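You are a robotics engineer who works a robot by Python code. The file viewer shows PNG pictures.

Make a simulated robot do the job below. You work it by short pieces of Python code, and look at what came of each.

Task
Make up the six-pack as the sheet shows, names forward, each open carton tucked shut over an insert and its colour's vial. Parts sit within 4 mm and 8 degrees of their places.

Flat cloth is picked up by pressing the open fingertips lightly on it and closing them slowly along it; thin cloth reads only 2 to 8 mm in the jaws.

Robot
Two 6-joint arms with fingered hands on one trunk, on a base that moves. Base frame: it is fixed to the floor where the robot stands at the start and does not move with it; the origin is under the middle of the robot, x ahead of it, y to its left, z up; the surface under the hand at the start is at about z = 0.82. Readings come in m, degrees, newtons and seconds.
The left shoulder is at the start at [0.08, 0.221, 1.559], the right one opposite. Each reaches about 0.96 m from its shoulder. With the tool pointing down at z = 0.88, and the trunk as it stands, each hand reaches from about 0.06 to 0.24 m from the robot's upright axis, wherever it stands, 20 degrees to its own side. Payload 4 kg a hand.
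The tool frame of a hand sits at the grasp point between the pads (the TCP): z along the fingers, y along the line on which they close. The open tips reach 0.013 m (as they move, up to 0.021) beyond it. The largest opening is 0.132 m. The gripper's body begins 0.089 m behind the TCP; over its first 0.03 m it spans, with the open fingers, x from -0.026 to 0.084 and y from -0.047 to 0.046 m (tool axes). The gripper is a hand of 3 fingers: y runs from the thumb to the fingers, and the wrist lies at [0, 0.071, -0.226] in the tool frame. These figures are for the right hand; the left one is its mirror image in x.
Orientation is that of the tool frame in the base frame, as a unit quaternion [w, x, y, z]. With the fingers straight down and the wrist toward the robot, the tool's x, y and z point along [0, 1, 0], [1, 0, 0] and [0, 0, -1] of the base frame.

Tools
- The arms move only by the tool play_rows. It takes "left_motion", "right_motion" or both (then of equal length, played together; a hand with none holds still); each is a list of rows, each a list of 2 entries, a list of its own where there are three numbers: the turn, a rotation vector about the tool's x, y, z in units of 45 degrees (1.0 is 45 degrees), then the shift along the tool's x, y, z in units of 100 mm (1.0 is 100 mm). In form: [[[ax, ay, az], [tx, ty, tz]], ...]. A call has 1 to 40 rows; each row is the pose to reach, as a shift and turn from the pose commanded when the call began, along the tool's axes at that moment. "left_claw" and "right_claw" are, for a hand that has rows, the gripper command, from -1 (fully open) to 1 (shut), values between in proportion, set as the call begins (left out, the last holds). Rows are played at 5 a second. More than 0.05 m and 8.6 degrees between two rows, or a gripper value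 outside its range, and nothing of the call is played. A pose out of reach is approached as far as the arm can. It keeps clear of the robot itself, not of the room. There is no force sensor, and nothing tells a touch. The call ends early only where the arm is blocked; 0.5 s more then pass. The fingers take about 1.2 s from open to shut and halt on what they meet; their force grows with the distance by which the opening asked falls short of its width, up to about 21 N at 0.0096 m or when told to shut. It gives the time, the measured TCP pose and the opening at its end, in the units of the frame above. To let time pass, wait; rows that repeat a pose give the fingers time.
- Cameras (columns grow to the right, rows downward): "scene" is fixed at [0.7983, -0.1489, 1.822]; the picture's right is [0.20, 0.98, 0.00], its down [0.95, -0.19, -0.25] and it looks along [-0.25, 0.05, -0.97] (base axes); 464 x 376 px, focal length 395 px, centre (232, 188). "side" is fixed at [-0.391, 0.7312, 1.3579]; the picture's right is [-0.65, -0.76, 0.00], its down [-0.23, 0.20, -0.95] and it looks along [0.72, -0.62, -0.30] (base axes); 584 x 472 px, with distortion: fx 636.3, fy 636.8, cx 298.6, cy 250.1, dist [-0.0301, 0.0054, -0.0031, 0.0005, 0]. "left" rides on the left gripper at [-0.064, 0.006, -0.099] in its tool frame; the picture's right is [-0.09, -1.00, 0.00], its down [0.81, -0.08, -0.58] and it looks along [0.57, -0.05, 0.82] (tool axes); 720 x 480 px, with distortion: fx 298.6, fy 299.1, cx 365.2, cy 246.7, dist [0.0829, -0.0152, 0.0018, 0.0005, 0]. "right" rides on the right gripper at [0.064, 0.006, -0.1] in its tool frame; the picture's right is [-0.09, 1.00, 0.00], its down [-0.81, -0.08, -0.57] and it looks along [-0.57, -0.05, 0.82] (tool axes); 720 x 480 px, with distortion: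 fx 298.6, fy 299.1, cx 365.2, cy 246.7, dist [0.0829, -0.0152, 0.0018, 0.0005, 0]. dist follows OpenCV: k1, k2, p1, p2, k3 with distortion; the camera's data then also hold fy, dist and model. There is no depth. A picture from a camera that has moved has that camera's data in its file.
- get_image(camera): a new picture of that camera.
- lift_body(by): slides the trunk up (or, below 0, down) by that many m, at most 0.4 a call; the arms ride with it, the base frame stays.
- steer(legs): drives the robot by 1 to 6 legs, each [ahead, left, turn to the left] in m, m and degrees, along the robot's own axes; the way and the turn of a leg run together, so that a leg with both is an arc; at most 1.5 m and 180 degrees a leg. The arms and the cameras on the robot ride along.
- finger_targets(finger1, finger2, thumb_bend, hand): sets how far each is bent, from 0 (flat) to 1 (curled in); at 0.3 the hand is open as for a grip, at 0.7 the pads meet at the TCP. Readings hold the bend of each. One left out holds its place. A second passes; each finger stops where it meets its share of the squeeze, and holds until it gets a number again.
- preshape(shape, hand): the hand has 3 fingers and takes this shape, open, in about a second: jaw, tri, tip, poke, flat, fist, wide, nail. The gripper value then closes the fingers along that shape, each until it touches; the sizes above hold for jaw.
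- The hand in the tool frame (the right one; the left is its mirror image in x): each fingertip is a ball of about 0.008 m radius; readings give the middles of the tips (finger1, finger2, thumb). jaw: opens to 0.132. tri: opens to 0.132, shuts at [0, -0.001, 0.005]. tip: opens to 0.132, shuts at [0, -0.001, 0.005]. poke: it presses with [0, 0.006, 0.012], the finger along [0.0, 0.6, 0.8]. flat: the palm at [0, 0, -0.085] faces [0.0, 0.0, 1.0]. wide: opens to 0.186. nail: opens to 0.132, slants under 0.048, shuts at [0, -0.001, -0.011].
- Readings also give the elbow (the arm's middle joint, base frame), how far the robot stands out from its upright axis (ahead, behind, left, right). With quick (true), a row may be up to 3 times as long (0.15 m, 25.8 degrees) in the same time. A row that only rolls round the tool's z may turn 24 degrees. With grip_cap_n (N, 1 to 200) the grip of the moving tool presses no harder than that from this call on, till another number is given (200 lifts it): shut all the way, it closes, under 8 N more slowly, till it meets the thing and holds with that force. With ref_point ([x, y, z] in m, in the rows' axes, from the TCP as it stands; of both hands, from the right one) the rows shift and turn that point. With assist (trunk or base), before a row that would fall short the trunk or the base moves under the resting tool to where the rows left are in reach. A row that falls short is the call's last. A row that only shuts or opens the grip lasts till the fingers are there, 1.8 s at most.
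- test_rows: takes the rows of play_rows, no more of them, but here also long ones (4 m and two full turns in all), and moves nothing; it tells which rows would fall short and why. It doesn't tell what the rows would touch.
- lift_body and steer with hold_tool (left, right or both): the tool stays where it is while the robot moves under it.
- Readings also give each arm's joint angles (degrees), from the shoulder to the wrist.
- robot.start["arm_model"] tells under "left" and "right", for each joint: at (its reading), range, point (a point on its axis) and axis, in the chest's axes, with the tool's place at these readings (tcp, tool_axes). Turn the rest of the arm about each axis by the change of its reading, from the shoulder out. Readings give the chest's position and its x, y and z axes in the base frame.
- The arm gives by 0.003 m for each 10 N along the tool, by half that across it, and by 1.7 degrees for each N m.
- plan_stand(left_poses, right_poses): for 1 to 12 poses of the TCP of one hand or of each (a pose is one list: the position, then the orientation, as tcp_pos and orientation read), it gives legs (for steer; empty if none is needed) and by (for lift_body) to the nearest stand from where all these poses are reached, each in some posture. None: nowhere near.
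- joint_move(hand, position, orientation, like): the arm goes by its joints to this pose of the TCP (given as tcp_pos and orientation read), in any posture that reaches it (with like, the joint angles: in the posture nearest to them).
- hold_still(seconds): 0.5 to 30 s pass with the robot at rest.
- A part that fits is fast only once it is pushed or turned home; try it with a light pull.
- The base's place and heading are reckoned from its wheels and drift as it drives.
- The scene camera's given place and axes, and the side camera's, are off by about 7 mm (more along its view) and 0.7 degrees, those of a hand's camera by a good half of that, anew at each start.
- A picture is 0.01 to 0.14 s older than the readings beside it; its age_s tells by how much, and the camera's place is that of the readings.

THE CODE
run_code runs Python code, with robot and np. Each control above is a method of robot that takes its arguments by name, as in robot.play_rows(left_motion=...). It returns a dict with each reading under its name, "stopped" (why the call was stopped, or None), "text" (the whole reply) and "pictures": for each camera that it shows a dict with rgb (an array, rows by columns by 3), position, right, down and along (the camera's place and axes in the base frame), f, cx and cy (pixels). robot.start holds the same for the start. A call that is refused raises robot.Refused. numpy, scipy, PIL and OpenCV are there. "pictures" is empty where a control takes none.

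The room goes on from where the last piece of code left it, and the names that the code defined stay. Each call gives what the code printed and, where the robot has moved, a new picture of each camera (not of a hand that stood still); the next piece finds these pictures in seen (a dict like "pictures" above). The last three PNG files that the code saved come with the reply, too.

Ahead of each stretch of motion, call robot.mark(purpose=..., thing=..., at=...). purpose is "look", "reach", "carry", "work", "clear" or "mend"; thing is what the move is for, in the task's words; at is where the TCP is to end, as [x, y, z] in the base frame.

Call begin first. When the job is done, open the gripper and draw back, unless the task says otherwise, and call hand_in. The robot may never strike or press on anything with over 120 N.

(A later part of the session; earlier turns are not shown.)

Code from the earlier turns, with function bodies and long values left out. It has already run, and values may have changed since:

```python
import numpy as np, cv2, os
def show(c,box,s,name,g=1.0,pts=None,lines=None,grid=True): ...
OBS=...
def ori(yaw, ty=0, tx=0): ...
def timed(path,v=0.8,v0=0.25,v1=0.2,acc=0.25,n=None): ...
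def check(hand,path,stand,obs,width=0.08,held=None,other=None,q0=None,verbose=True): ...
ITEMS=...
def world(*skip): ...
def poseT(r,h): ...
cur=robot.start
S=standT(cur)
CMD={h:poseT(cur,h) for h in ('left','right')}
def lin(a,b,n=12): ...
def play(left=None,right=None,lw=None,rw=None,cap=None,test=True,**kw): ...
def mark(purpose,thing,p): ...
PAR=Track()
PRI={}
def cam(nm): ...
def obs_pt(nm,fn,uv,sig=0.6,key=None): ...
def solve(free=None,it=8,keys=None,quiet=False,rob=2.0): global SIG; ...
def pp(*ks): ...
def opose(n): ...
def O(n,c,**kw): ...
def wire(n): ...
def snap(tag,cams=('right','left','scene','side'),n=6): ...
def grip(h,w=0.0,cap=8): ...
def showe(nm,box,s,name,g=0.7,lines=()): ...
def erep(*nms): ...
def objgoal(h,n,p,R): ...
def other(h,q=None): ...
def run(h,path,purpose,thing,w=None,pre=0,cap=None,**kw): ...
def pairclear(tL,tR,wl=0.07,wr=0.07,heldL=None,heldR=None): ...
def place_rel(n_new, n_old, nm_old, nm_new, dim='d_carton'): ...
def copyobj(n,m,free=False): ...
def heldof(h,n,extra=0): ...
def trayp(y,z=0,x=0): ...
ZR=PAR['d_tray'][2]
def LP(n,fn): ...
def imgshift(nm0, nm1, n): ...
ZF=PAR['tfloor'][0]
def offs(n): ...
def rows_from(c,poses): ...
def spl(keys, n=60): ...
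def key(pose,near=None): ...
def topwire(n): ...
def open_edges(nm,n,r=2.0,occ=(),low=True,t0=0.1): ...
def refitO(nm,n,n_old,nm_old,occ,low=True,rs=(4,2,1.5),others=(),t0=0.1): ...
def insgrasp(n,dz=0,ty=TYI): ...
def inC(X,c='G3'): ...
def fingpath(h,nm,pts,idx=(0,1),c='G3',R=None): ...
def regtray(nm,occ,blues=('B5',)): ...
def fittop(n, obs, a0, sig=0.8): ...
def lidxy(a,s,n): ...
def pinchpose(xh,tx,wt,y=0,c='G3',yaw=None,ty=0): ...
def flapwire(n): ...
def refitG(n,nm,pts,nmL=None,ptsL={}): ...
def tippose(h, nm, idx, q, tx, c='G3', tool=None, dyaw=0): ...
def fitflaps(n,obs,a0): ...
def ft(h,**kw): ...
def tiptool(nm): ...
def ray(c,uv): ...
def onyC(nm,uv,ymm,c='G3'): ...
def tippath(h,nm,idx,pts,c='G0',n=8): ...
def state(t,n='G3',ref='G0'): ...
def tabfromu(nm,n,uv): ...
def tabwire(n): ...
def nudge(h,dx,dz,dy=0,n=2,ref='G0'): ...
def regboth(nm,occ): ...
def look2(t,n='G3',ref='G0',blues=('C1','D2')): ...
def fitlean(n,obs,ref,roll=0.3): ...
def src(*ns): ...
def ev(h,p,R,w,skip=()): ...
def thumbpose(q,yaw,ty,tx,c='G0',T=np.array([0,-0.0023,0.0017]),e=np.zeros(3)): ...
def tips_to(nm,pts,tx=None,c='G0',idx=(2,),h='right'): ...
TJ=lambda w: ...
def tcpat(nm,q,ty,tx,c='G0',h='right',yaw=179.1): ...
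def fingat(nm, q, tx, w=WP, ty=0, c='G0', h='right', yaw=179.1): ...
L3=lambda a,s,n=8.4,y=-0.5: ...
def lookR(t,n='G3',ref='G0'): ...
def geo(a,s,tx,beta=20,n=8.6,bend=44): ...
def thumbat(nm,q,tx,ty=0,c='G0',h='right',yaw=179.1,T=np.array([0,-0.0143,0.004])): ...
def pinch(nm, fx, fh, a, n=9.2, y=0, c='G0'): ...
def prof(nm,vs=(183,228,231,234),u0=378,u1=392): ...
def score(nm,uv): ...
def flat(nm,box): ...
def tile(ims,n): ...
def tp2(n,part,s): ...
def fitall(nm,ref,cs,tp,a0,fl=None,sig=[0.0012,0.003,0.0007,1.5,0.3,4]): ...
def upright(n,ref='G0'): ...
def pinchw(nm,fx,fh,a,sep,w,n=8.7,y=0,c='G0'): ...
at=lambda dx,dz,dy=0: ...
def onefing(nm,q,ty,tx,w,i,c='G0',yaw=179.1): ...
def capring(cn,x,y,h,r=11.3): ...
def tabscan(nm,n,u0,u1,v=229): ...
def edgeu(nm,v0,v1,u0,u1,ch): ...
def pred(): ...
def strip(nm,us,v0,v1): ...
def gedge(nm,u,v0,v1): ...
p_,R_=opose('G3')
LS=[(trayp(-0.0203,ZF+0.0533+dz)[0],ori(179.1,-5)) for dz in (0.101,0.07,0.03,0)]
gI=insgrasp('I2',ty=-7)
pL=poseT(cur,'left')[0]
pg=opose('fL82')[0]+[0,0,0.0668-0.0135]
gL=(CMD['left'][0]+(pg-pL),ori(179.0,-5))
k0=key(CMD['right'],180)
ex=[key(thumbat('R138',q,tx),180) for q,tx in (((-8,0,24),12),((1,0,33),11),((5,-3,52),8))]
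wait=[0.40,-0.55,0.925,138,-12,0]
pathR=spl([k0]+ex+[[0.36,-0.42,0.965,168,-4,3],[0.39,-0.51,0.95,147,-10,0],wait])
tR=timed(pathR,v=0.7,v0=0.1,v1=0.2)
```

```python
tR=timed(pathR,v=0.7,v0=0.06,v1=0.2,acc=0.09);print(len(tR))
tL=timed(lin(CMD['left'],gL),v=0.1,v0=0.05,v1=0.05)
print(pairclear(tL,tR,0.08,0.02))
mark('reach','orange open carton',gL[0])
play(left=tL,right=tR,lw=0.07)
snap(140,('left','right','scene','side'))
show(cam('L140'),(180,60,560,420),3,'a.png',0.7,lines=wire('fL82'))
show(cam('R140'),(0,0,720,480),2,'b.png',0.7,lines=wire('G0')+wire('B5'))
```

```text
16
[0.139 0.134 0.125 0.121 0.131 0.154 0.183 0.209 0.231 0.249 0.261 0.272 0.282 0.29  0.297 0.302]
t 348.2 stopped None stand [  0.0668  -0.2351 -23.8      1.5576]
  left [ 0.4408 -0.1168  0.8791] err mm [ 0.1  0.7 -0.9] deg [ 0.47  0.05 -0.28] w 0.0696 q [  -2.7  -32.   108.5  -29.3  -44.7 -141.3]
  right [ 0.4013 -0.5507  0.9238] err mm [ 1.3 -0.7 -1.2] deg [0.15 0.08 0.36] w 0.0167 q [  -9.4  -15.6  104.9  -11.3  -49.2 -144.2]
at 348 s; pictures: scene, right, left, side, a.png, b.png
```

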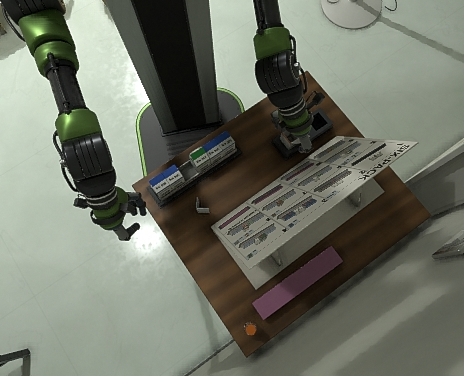

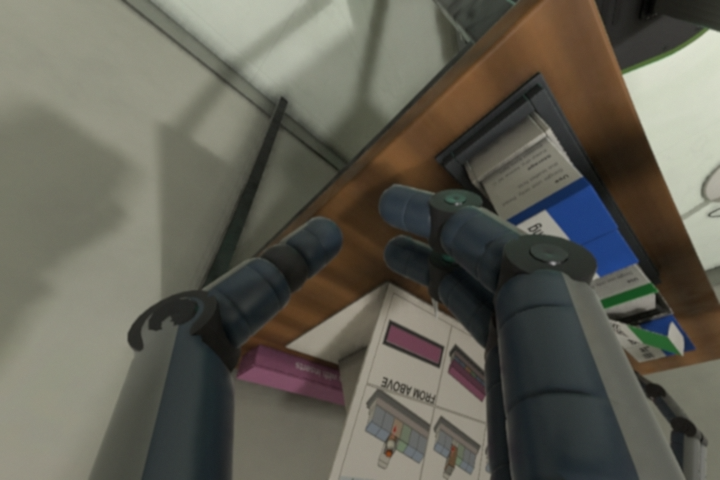

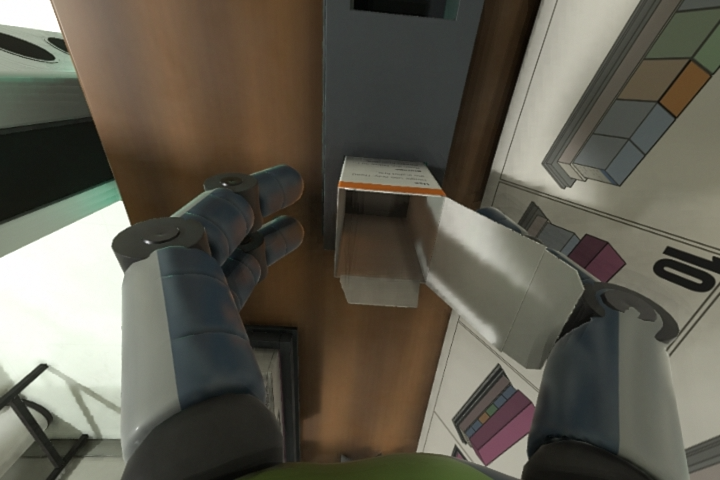

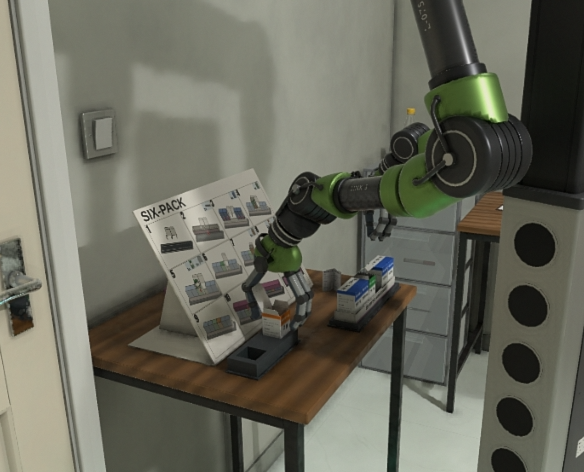

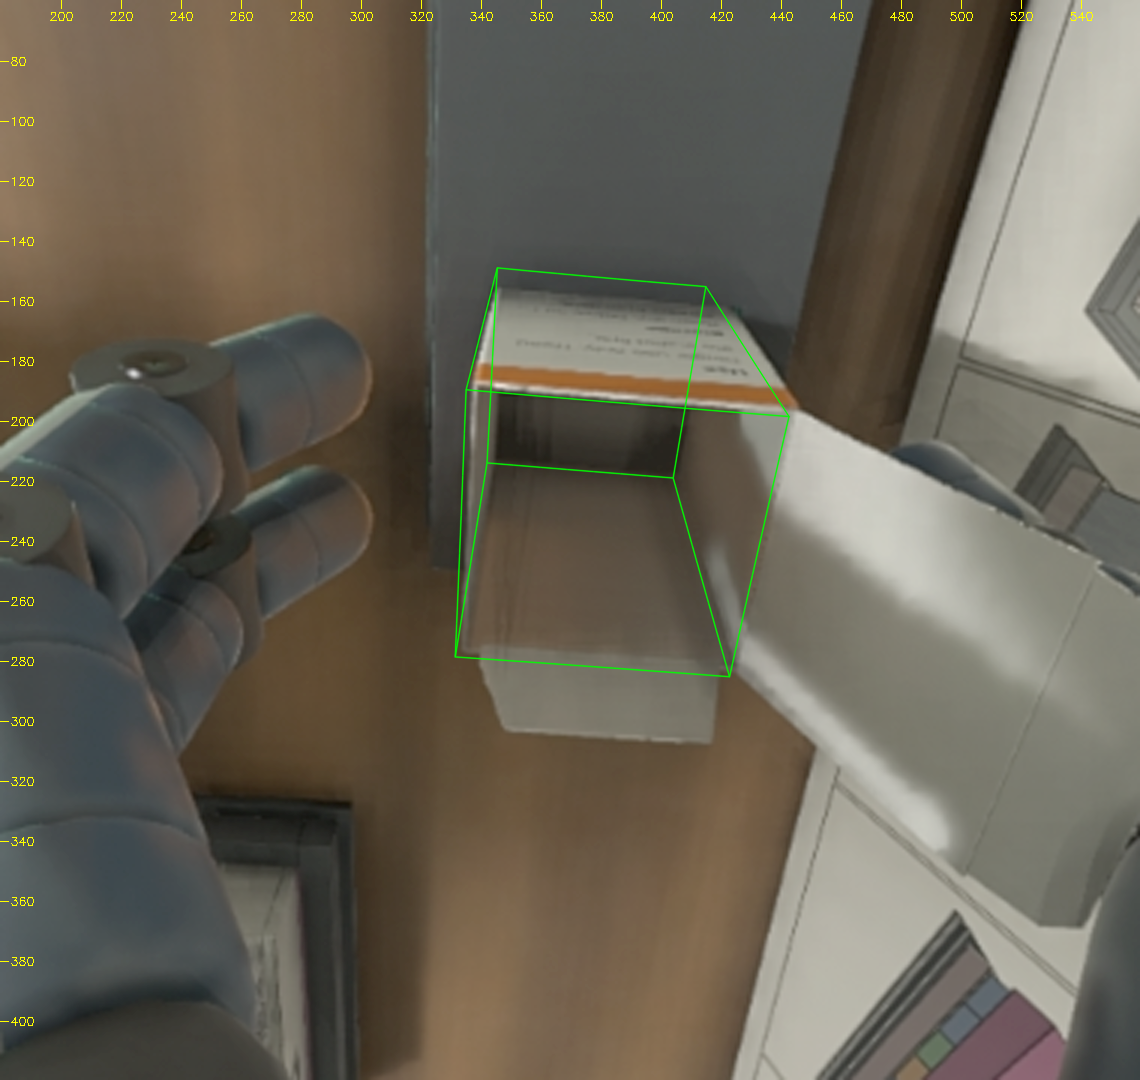

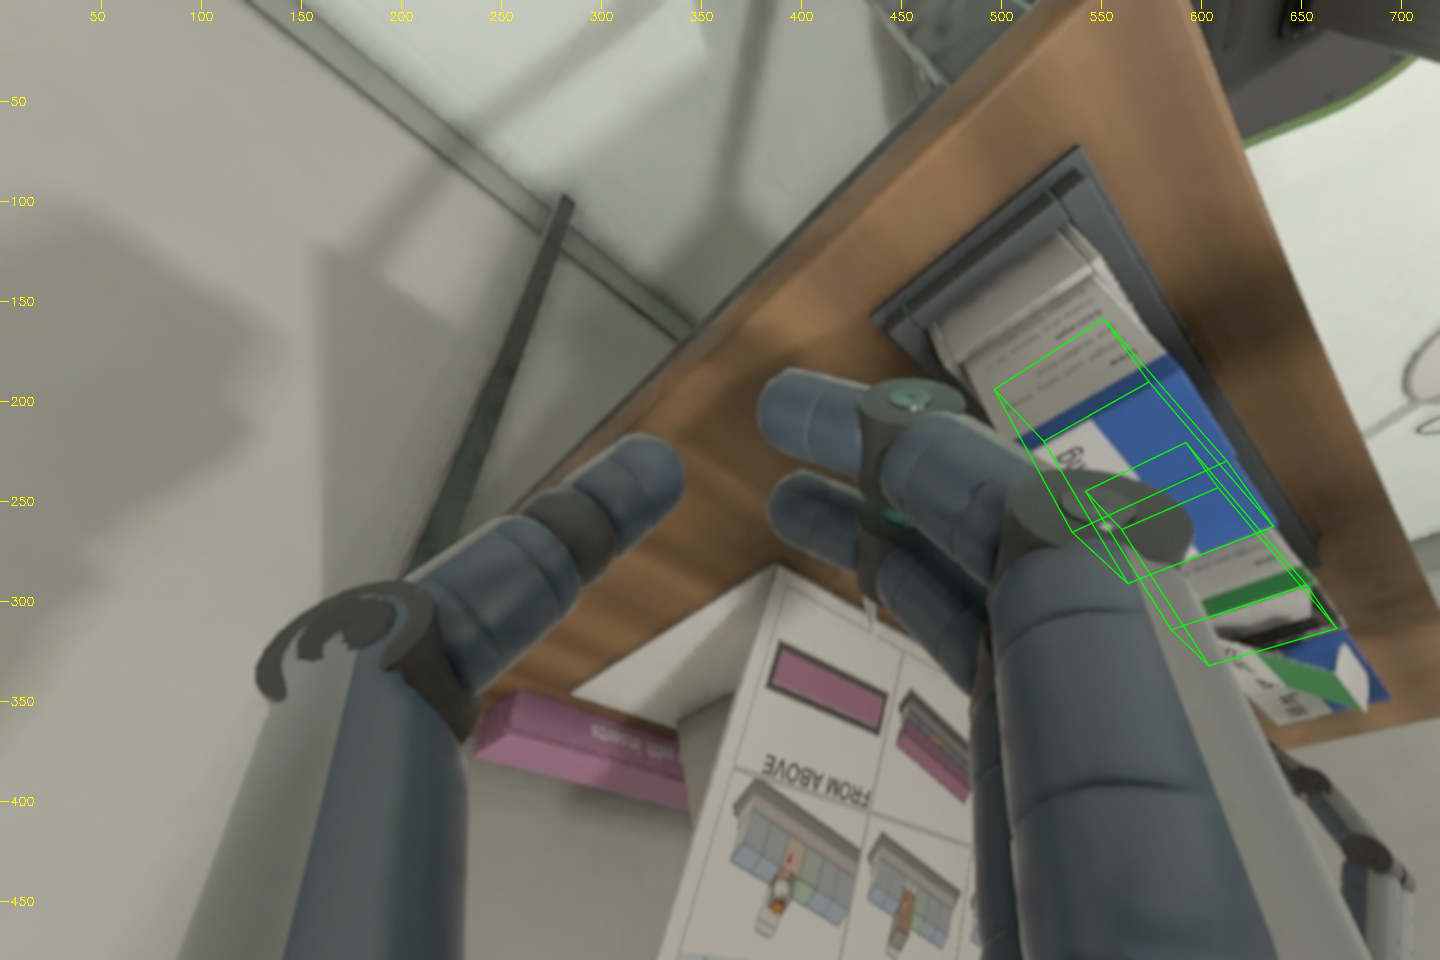

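```python
grip('left',0,6)
snap(141,('left','side'))
print(cur['left_fingertips'],cur['left_bend'])
show(cam('L141'),(240,100,620,400),3.4,'a.png',0.7,lines=wire('fL82'))
```

```text
t 350.1 stopped None stand [  0.0668  -0.2351 -23.8      1.5576]
  left [ 0.4407 -0.1168  0.8791] err mm [-0.   0.8 -0.9] deg [ 0.47  0.05 -0.28] w 0.0355 q [  -2.7  -32.   108.5  -29.3  -44.7 -141.3]
  right [ 0.4009 -0.5505  0.9236] err mm [ 0.9 -0.5 -1.4] deg [0.15 0.08 0.36] w 0.0167 q [  -9.5  -15.7  104.9  -11.4  -49.1 -144.2]
[[-0.012, 0.025, 0.0052], [0.0123, 0.0249, 0.0049], [0.0001, -0.0247, 0.0034]] [0.6, 0.59, 0.6]
at 350 s; pictures: scene, left, side, a.png
```

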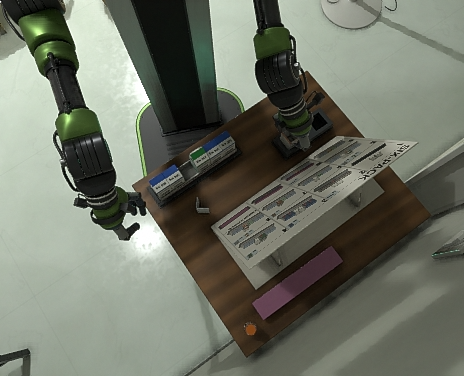

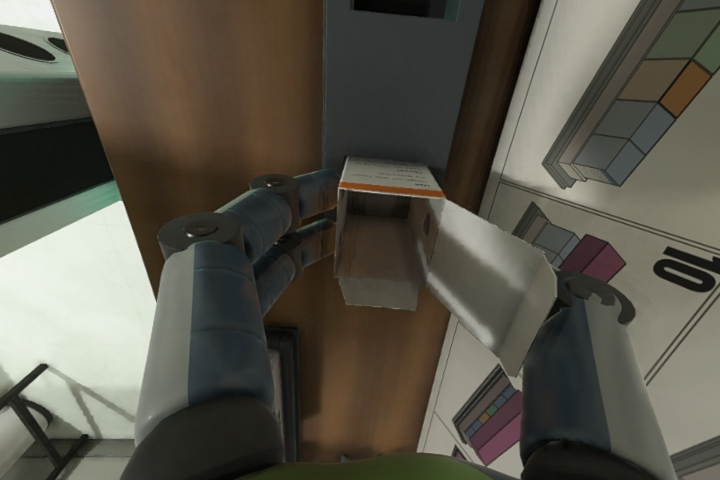

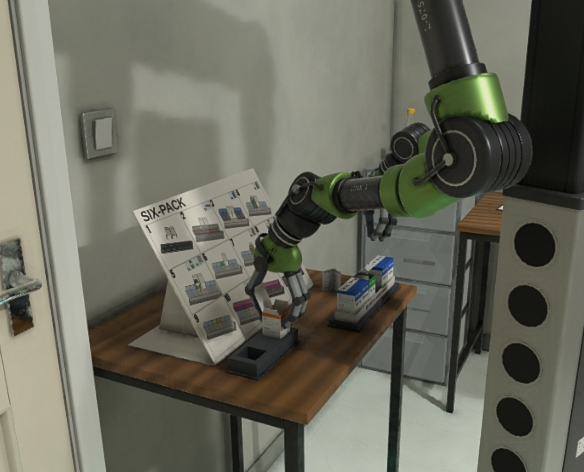

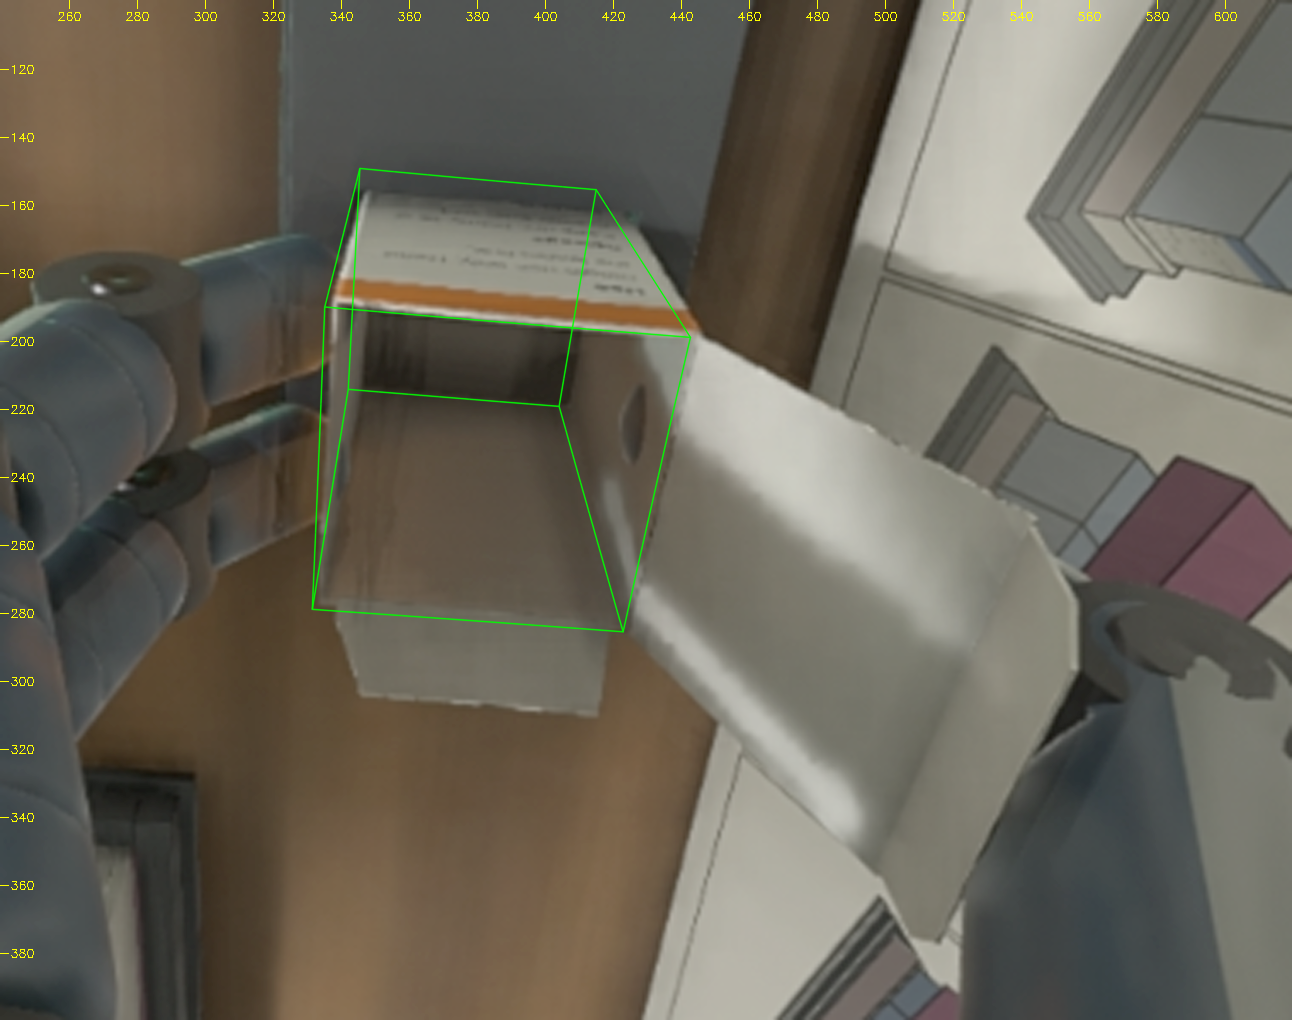

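```python
copyobj('O141','fL82',True);PRI['o_O141'][1][:]=[0.003,0.003,0.002,3,3,3]
O('O141',(-1,1,1),L141=(337.8,188.3));O('O141',(1,1,1),L141=(445.3,196.8));O('O141',(-1,-1,1),L141=(333.6,276.5));O('O141',(1,-1,1),L141=(425.5,284))
obs_pt('L141',LP('O141',lambda h:[-h[0],h[1],0.0185]),(347.6,156),1.5,key=('L141','O141','x'));obs_pt('L141',LP('O141',lambda h:[h[0],h[1],0.0185]),(425,162),1.5,key=('L141','O141','y'))
solve(free=['o_O141']);pp('o_O141')
for rr_ in (3,1.5): open_edges('L141','O141',rr_,low=False,t0=0.4);solve(free=['o_O141'])
pp('o_O141');erep('L141')
showe('L141',(300,130,480,330),5,'a.png')
pL,RL=poseT(cur,'left');p,R=opose('O141');print('top centre in tool',((p+R@[0,0,0.0668]-pL)@RL*1000).round(1))
print(ITEMS['nest'],ITEMS['G3_lid'])
print([k for k in ITEMS],[k for k in OBS])
```

```text
cost 1 blocks 6 bad []
o_O141 [ 0.4423 -0.117   0.0042 -0.7339  0.0307 -1.1421] +- [0.0006 0.0007 0.0005 0.3379 0.5206 0.5774]
cost 21 blocks 6 bad []
cost 3 blocks 6 bad []
o_O141 [ 0.4419 -0.1167  0.0049 -1.4733 -0.0436 -0.949 ] +- [0.0003 0.0004 0.0003 0.3004 0.3524 0.2666]
('L141', ('O141', 'v', -1, 1)) 7 -0.04 0.06; ('L141', ('O141', 'v', 1, 1)) 9 -0.02 0.09; ('L141', ('O141', 'band', 1, 1)) 14 -0.04 0.12; ('L141', ('O141', 'rim', 1)) 15 0.22 0.49; ('L141', ('O141', 'front')) 12 -0.05 0.17; ('L141', ('O141', 'far')) 12 -0.11 0.24; 
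top centre in tool [ -1.4  -0.  -13.4]
(array([ 0.44  , -0.0726,  0.834 ]), array([0.029, 0.078, 0.013]), array([[ 0.9999,  0.0157,  0.    ],
       [-0.0157,  0.9999,  0.    ],
       [ 0.    ,  0.    ,  1.    ]])) (array([ 0.356 , -0.3455,  0.91  ]), array([0.017, 0.019, 0.014]), array([[ 0.9999,  0.0157,  0.    ],
       [-0.0157,  0.9999,  0.    ],
       [ 0.    ,  0.    ,  1.    ]]))
['ov', 'lid', 'nest', 'jig', 'T', 'A6', 'B5', 'C1', 'D2', 'Or_body', 'Or_lid', 'Or_flaps', 'I2L', 'I2B', 'G3_body', 'G3_lid'] ['sheet', 'strutL', 'strutR', 'wall', 'switch', 'frame', 'table', 'handle']
at 350 s; pictures: a.png
```

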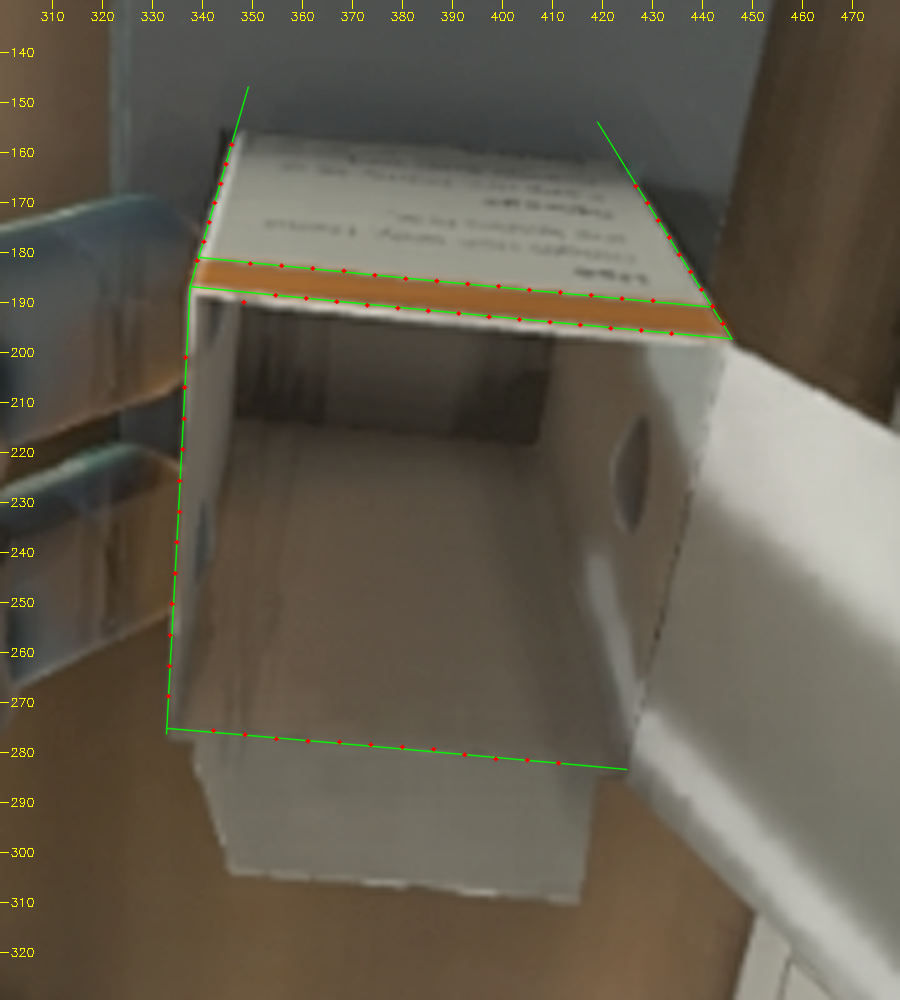

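```python
for k in list(ITEMS):
    if k.startswith('Or_'): ITEMS.pop(k)
YS=-0.0203
goal=objgoal('left','O141',*trayp(YS,0.933-opose('T')[0][2],0.0))
k0=key(CMD['left'],180);k1=key(goal,180);print(np.round(k0,4),np.round(k1,4))
mid=lambda t:list(np.array(k0[3:])*(1-t)+np.array(k1[3:])*t)
path=spl([k0,[k0[0]-0.0003,k0[1],k0[2]+0.014]+mid(0),[k0[0]-0.001,k0[1]-0.0005,k0[2]+0.030]+mid(0),[0.425,-0.145,0.945]+mid(0.15),[0.395,-0.22,0.98]+mid(0.45),[0.37,-0.31,0.995]+mid(0.8),[0.356,-0.365,0.993]+mid(0.97),k1],n=120)
hb=heldof('left','O141')
Q=check('left',path,S,world('nest'),0.036,held=hb,other=other('left'))
tp=timed(path,v=0.65,v0=0.08,v1=0.12,acc=0.12);print(len(tp))
for p,R in tp: print(np.round(p,3))
print(robot.test_rows(left_motion=rows_from(CMD['left'],tp))['text'])
```

```text
[  0.4407  -0.1175   0.88   179.      -5.       0.    ] [  0.351   -0.3859   0.9872 179.4896  -5.0507  -0.9523]
left len 6.8 qmin [ -57.  -35.  108.  -39.  -97. -144.] qmax [  -3.   -6.  125.  -27.  -45. -108.] near {'sheet': (0.034, 0, 35), 'table': (0.003, 0, 27), 'B5': (0.035, 59, 25), 'C1': (0.03, 31, 25), 'G3_body': (0.034, 59, 35), 'G3_lid': (0.008, 59, 35), 'column': (0.035, 0, 49)}
16
[ 0.441 -0.118  0.887]
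[ 0.44  -0.118  0.899]
[ 0.439 -0.12   0.917]
[ 0.431 -0.133  0.935]
[ 0.421 -0.154  0.952]
[ 0.41  -0.18   0.966]
[ 0.399 -0.208  0.977]
[ 0.39  -0.237  0.984]
[ 0.381 -0.267  0.991]
[ 0.374 -0.293  0.994]
[ 0.368 -0.317  0.995]
[ 0.363 -0.338  0.994]
[ 0.359 -0.355  0.994]
[ 0.355 -0.369  0.993]
[ 0.353 -0.379  0.99 ]
[ 0.351 -0.386  0.987]
every row is in reach
left fingertips at the last pose, as now bent (base frame): [[0.449, -0.21, 0.981], [0.458, -0.232, 0.979], [0.5, -0.202, 0.98]]
at 350 s; pictures: scene, side
```

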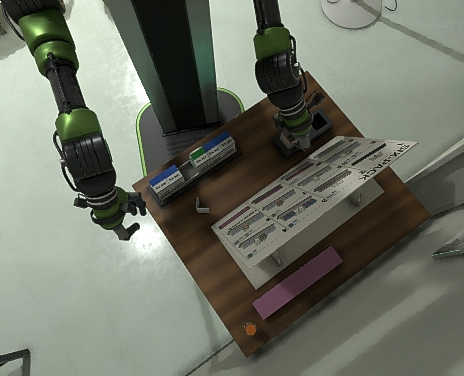

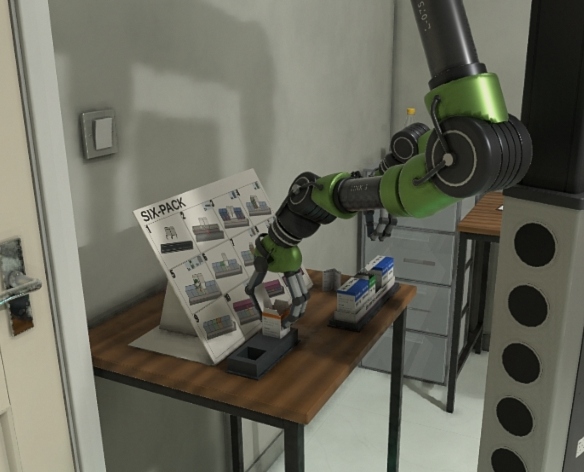

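```python
path=spl([k0,[k0[0],k0[1],k0[2]+0.018]+mid(0),[k0[0]-0.0005,k0[1],k0[2]+0.036]+mid(0),[0.425,-0.145,0.95]+mid(0.15),[0.395,-0.22,0.982]+mid(0.45),[0.37,-0.31,0.995]+mid(0.8),[0.356,-0.365,0.993]+mid(0.97),k1],n=120)
run('left',path,'carry','orange open carton',v=0.65,v0=0.08,v1=0.12,acc=0.12)
snap(142,('left','right','side'))
print(imgshift('L141','L142','O141'))
place_rel('O142','O141','L141','L142','d_open')
show(cam('L142'),(220,60,560,400),3.4,'a.png',0.7,lines=wire('O142')+wire('G0')+wire('B5')+wire('T'))
```

```text
t 353.9 stopped None stand [  0.0668  -0.2351 -23.8      1.56  ]
  left [ 0.3507 -0.3861  0.9853] err mm [-0.3 -0.2 -1.9] deg [0.46 0.05 0.17] w 0.0355 q [ -56.9   -5.7  106.8  -39.8  -96.9 -107.8]
  right [ 0.4005 -0.5528  0.9238] err mm [ 0.5 -2.8 -1.2] deg [0.15 0.08 0.36] w 0.0167 q [  -9.5  -15.7  104.9  -11.4  -49.1 -144.2]
[(('v', -1, 1), -0.25), (('v', 1, 1), 0.0), (('band', 1, 1), 0.0), (('rim', 1), -0.25), (('front',), 2.0), (('far',), -0.25)]
at 354 s; pictures: scene, left, side, a.png
```

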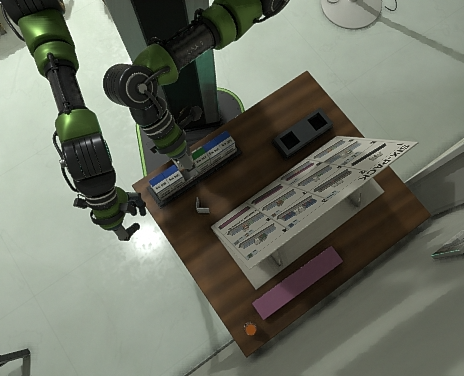

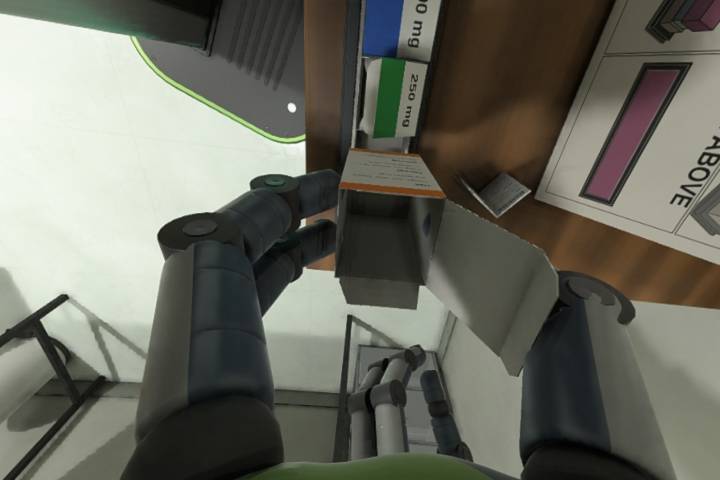

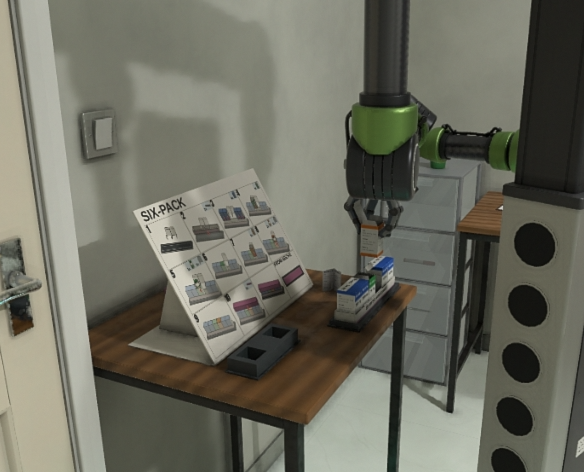

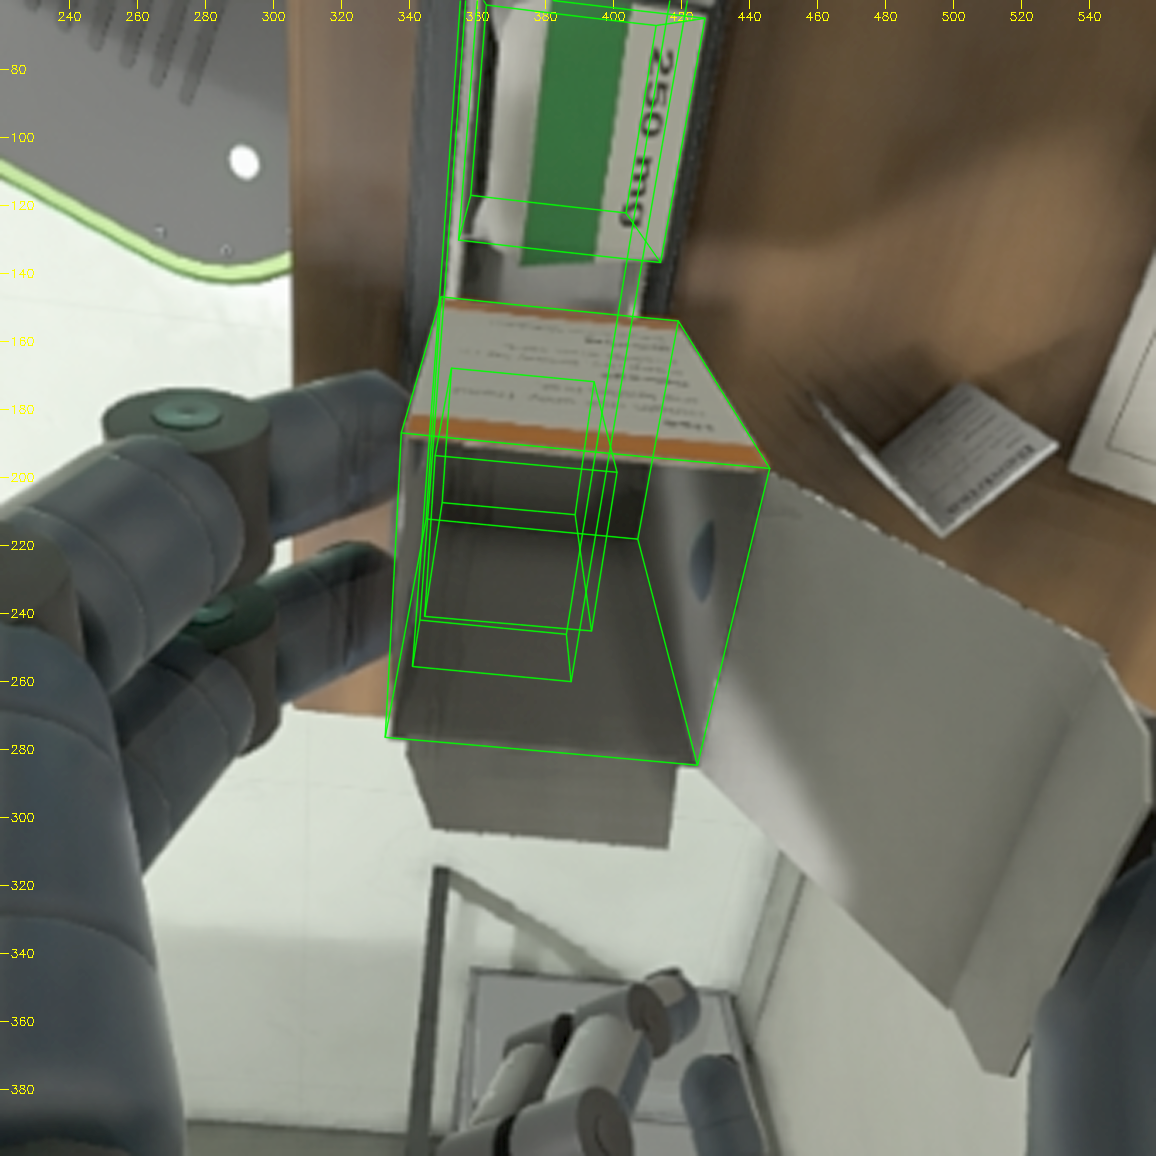

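```python
refitO('L142','O142','O141','L141',['A6','B5','C1','D2','G0'],others=('D2',))
showe('L142',(320,0,460,200),6,'a.png',lines=wire('G0'))
show(cam('R142'),(420,100,720,480),3.2,'b.png',0.7,lines=wire('O142')+wire('B5')+wire('G0'))
print(offs('G0')*1000,offs('B5')*1000,offs('D2')*1000)
```

```text
cost 34 blocks 15 bad []
n_L142 [-0.0005 -0.0004  0.0002 -0.0418  0.1611  0.0669] +- [0.0003 0.0003 0.0004 0.081  0.0658 0.083 ]
[[-19.5, -41.0, 104.2], [-20.1, -3.1, 104.0]]
[[18.4, -40.4, 104.1], [17.8, -2.5, 103.9]]
angles [ 0.87 -0.3   0.12] inner half [ 19.6937 116.6061]
[ 1.1126 19.2695  3.0471] [  0.0354 -60.0299   3.1138] [ 0.6791 58.7584  3.0127]
at 354 s; pictures: a.png, b.png
```

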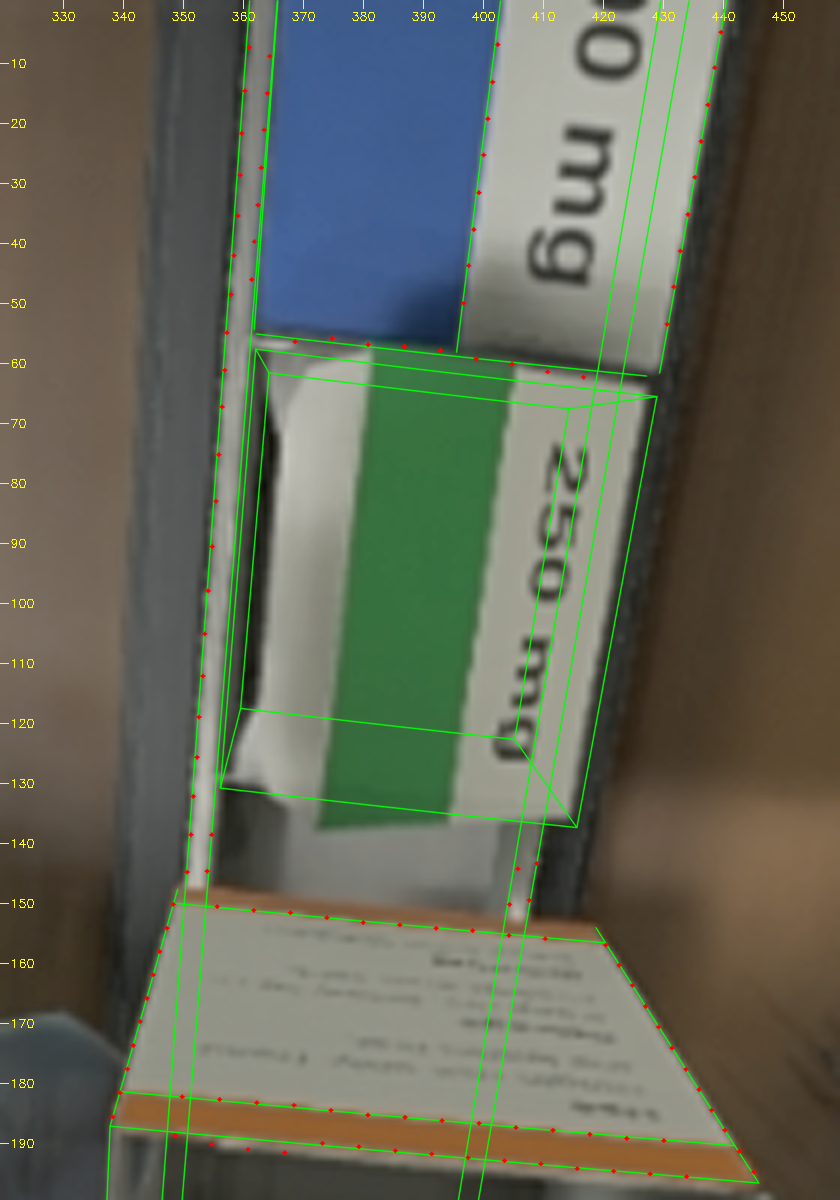

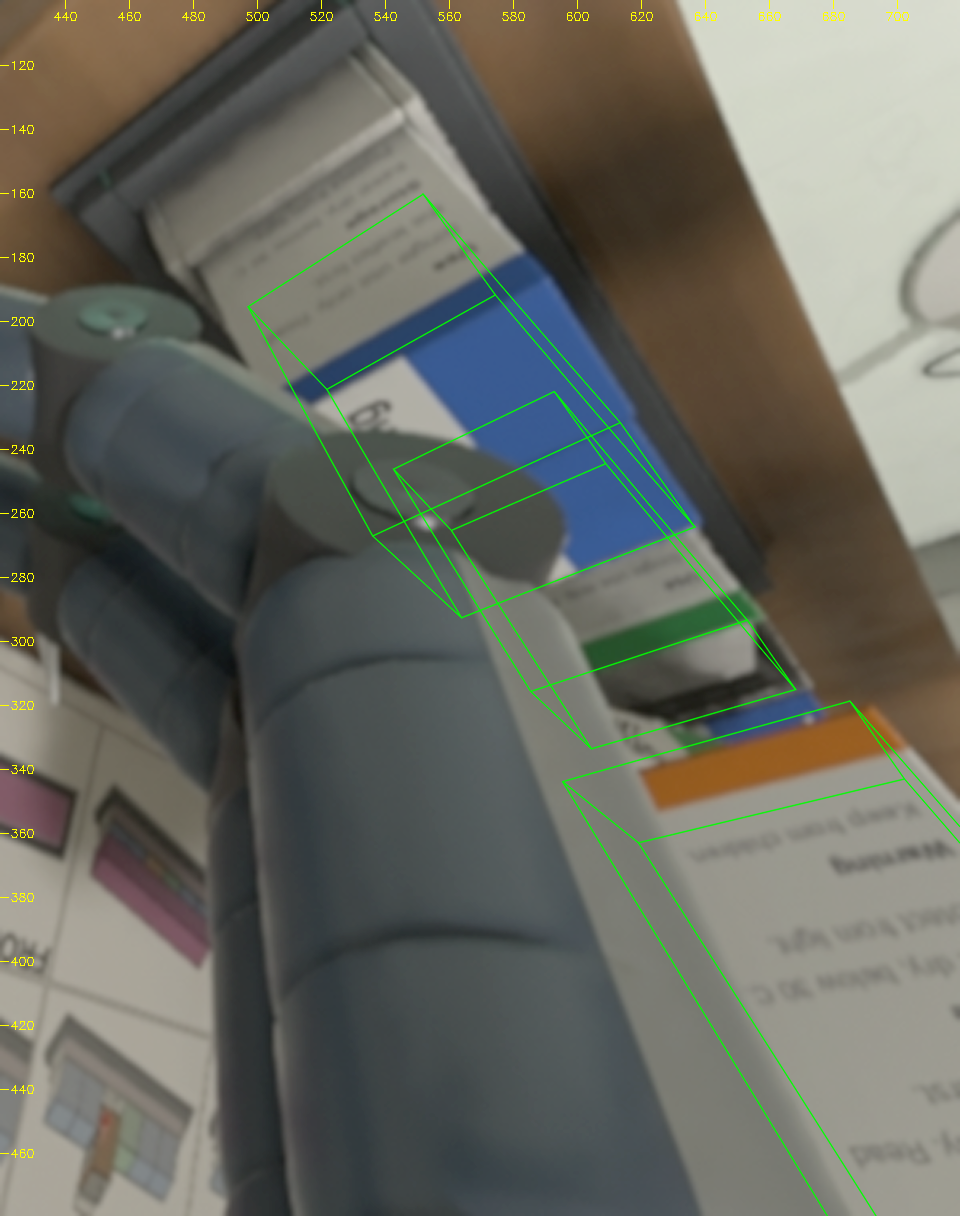

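```python
g=objgoal('left','O142',*trayp(-0.0199,0.0745,0.0))
print(np.round(key(g,180),4))
gm=(g[0]+[0,-0.0005,0.020],g[1])
mark('carry','orange open carton',g[0]-[0,0,0.0712])
play(left=timed(spl([key(CMD['left'],180),key(gm,180),key(g,180)]),v=0.15,v0=0.1,v1=0.06))
snap(143,('left','right'))
print(imgshift('L142','L143','O142'))
refitO('L143','O143','O142','L142',['A6','B5','C1','D2','G0'])
showe('L143',(320,0,470,200),6,'a.png',lines=wire('G0')+wire('D2'))
show(cam('R143'),(560,200,720,400),6,'b.png',0.7)
```

```text
[  0.3516  -0.3842   0.9577 178.6381  -5.2996  -0.7678]
t 355.3 stopped None stand [  0.0668  -0.2351 -23.8      1.56  ]
  left [ 0.3523 -0.3856  0.9564] err mm [ 0.7 -1.4 -1.3] deg [0.37 0.24 0.06] w 0.0355 q [ -56.6   -6.1  102.6  -39.3  -92.6 -105.8]
  right [ 0.4005 -0.5527  0.9239] err mm [ 0.5 -2.7 -1.1] deg [0.15 0.08 0.36] w 0.0167 q [  -9.5  -15.7  104.9  -11.4  -49.1 -144.2]
[(('v', -1, 1), 0.5), (('v', 1, 1), 0.0), (('band', 1, 0), 0.0), (('band', 1, 1), 0.0), (('rim', 1), 0.25), (('front',), -1.75), (('far',), 0.0)]
cost 12 blocks 8 bad []
n_L143 [-0.0008 -0.     -0.0001 -0.011   0.1017  0.0687] +- [0.0003 0.0005 0.0005 0.0997 0.0844 0.0928]
[[-18.5, -39.5, 77.8], [-18.5, -1.6, 77.7]]
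[[19.4, -39.6, 77.8], [19.4, -1.7, 77.6]]
angles [-0.04 -0.28  0.04] inner half [ 19.6937 116.6061]
at 355 s; pictures: scene, left, side, a.png, b.png
```

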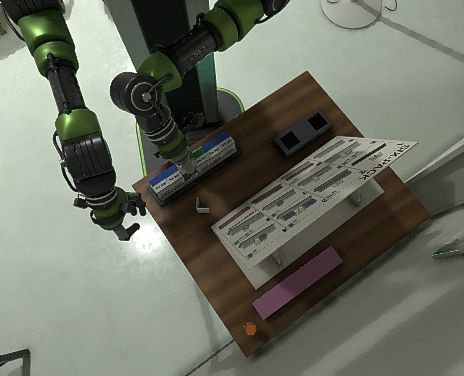

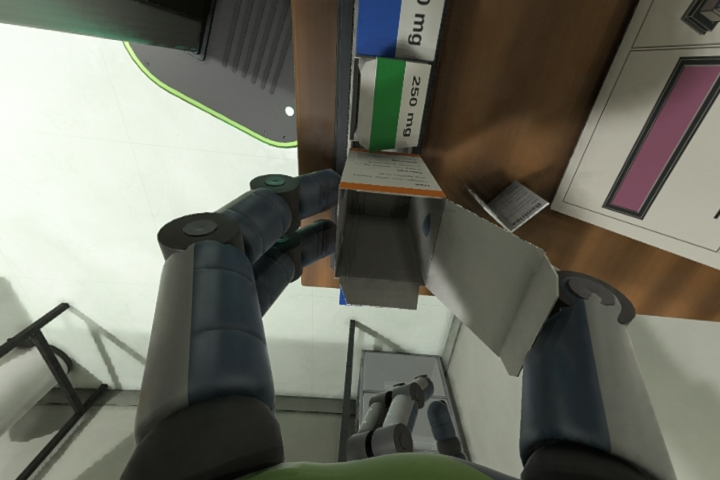

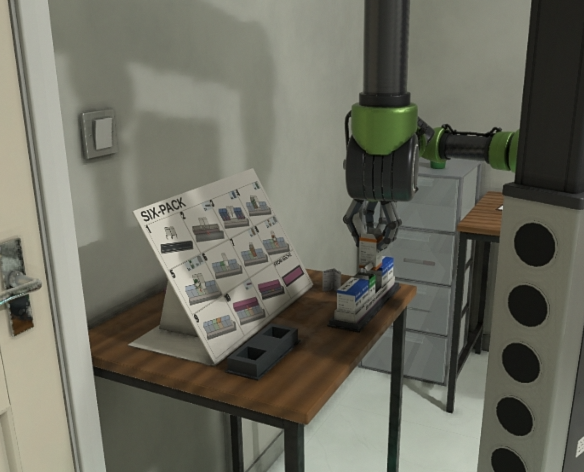

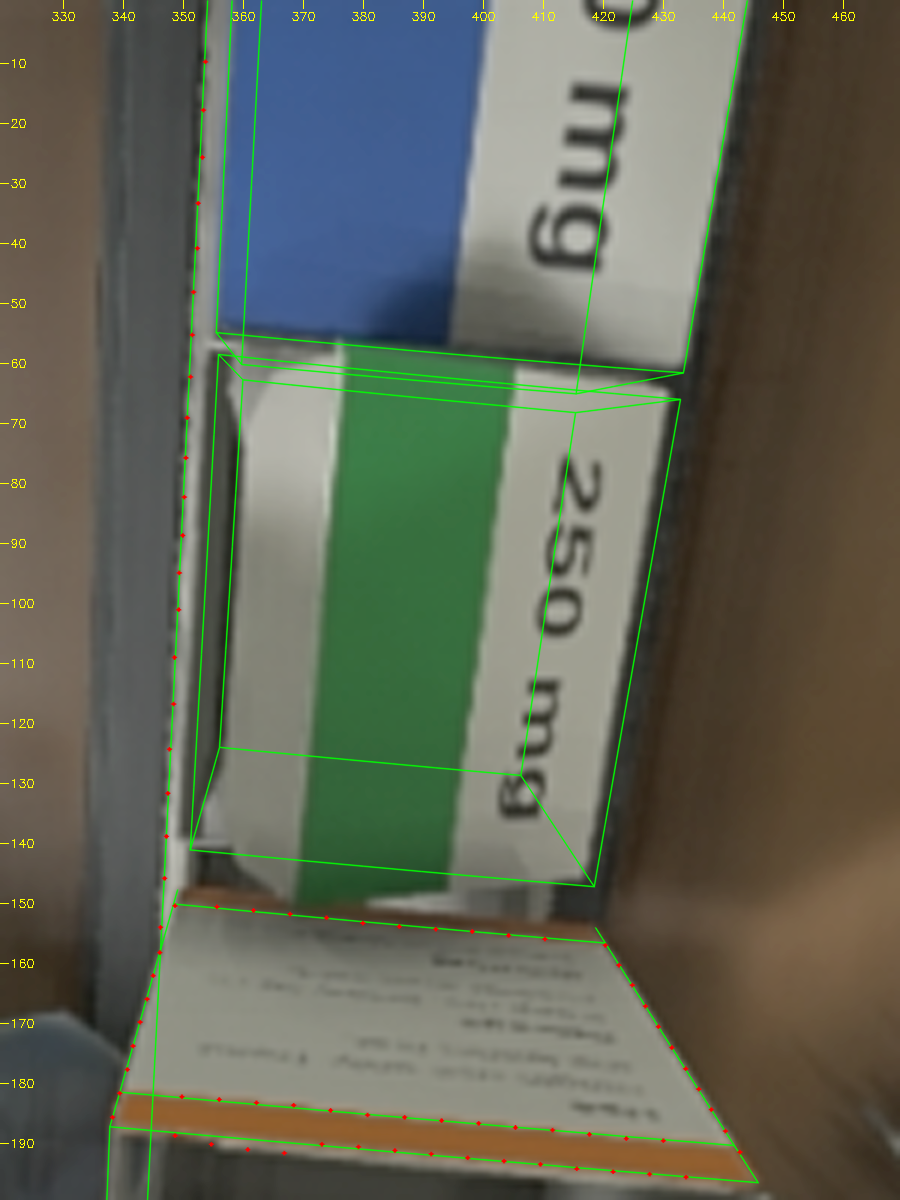

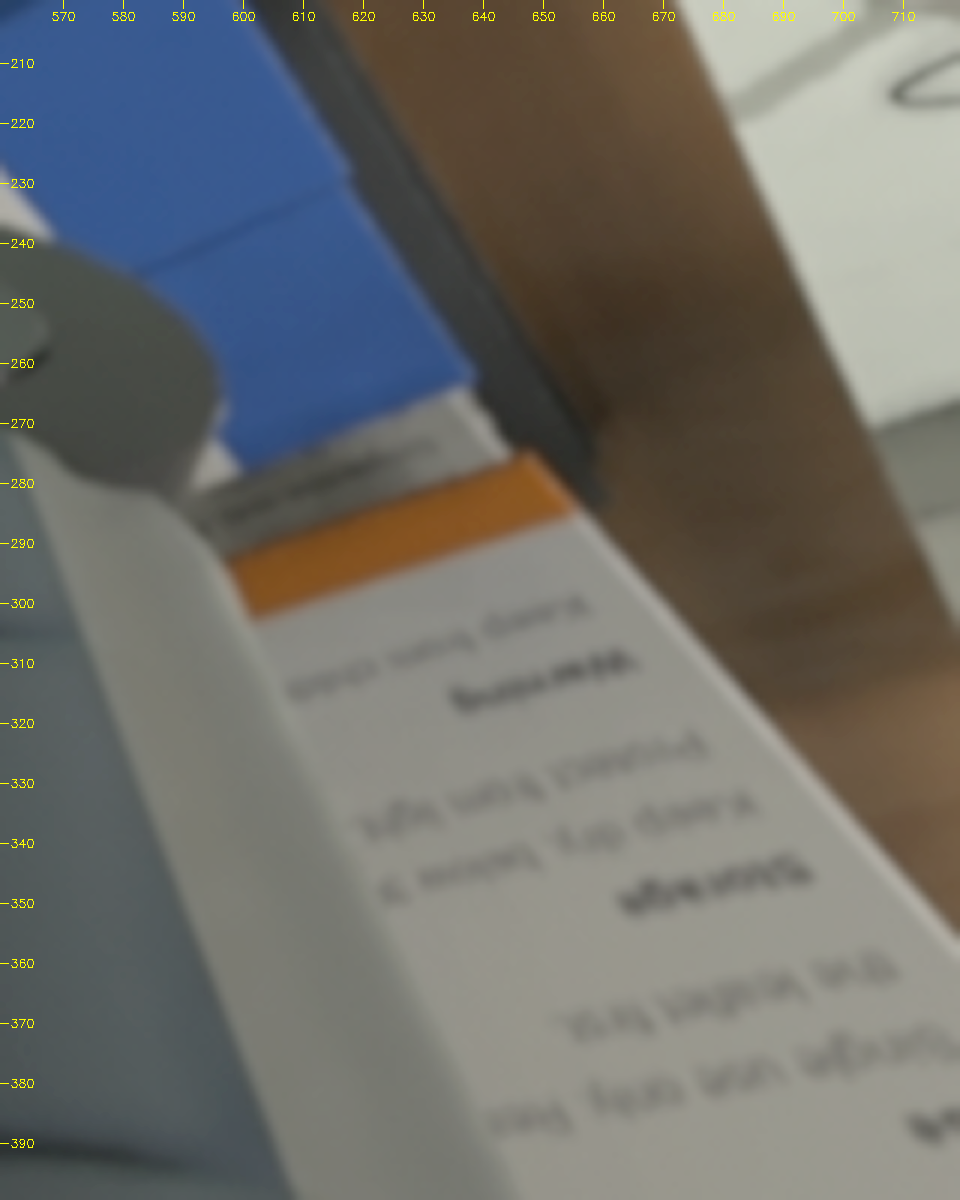

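```python
g=objgoal('left','O143',*trayp(-0.0202,ZR+0.0035,0.0))
print(np.round(key(g,180),4))
play(left=timed(lin(CMD['left'],g),v=0.16,v0=0.06,v1=0.05,acc=0.05))
snap(144,('left','right'))
print(imgshift('L143','L144','O143'))
place_rel('O144','O143','L143','L144','d_open')
show(cam('L144'),(300,0,500,240),5,'a.png',0.7,lines=wire('O144')+wire('G0')+wire('D2')+wire('T'))
show(cam('R144'),(540,180,720,400),5,'b.png',0.7)
```

```text
[  0.3509  -0.3839   0.9108 178.6893  -5.53    -0.6605]
t 357.2 stopped None stand [  0.0668  -0.2351 -23.8      1.56  ]
  left [ 0.3524 -0.3832  0.9092] err mm [ 1.4  0.7 -1.6] deg [0.58 0.09 0.  ] w 0.0355 q [ -56.9   -5.6   94.2  -39.7  -87.  -100.9]
  right [ 0.4004 -0.5526  0.9239] err mm [ 0.4 -2.6 -1.1] deg [0.15 0.08 0.36] w 0.0167 q [  -9.5  -15.7  104.9  -11.4  -49.1 -144.2]
[(('v', -1, 1), 0.25), (('v', 1, 1), 0.25), (('band', 1, 0), -1.25), (('band', 1, 1), 0.0), (('rim', 1), 0.0), (('front',), 0.25), (('far',), 0.0)]
at 357 s; pictures: scene, left, side, a.png, b.png
```

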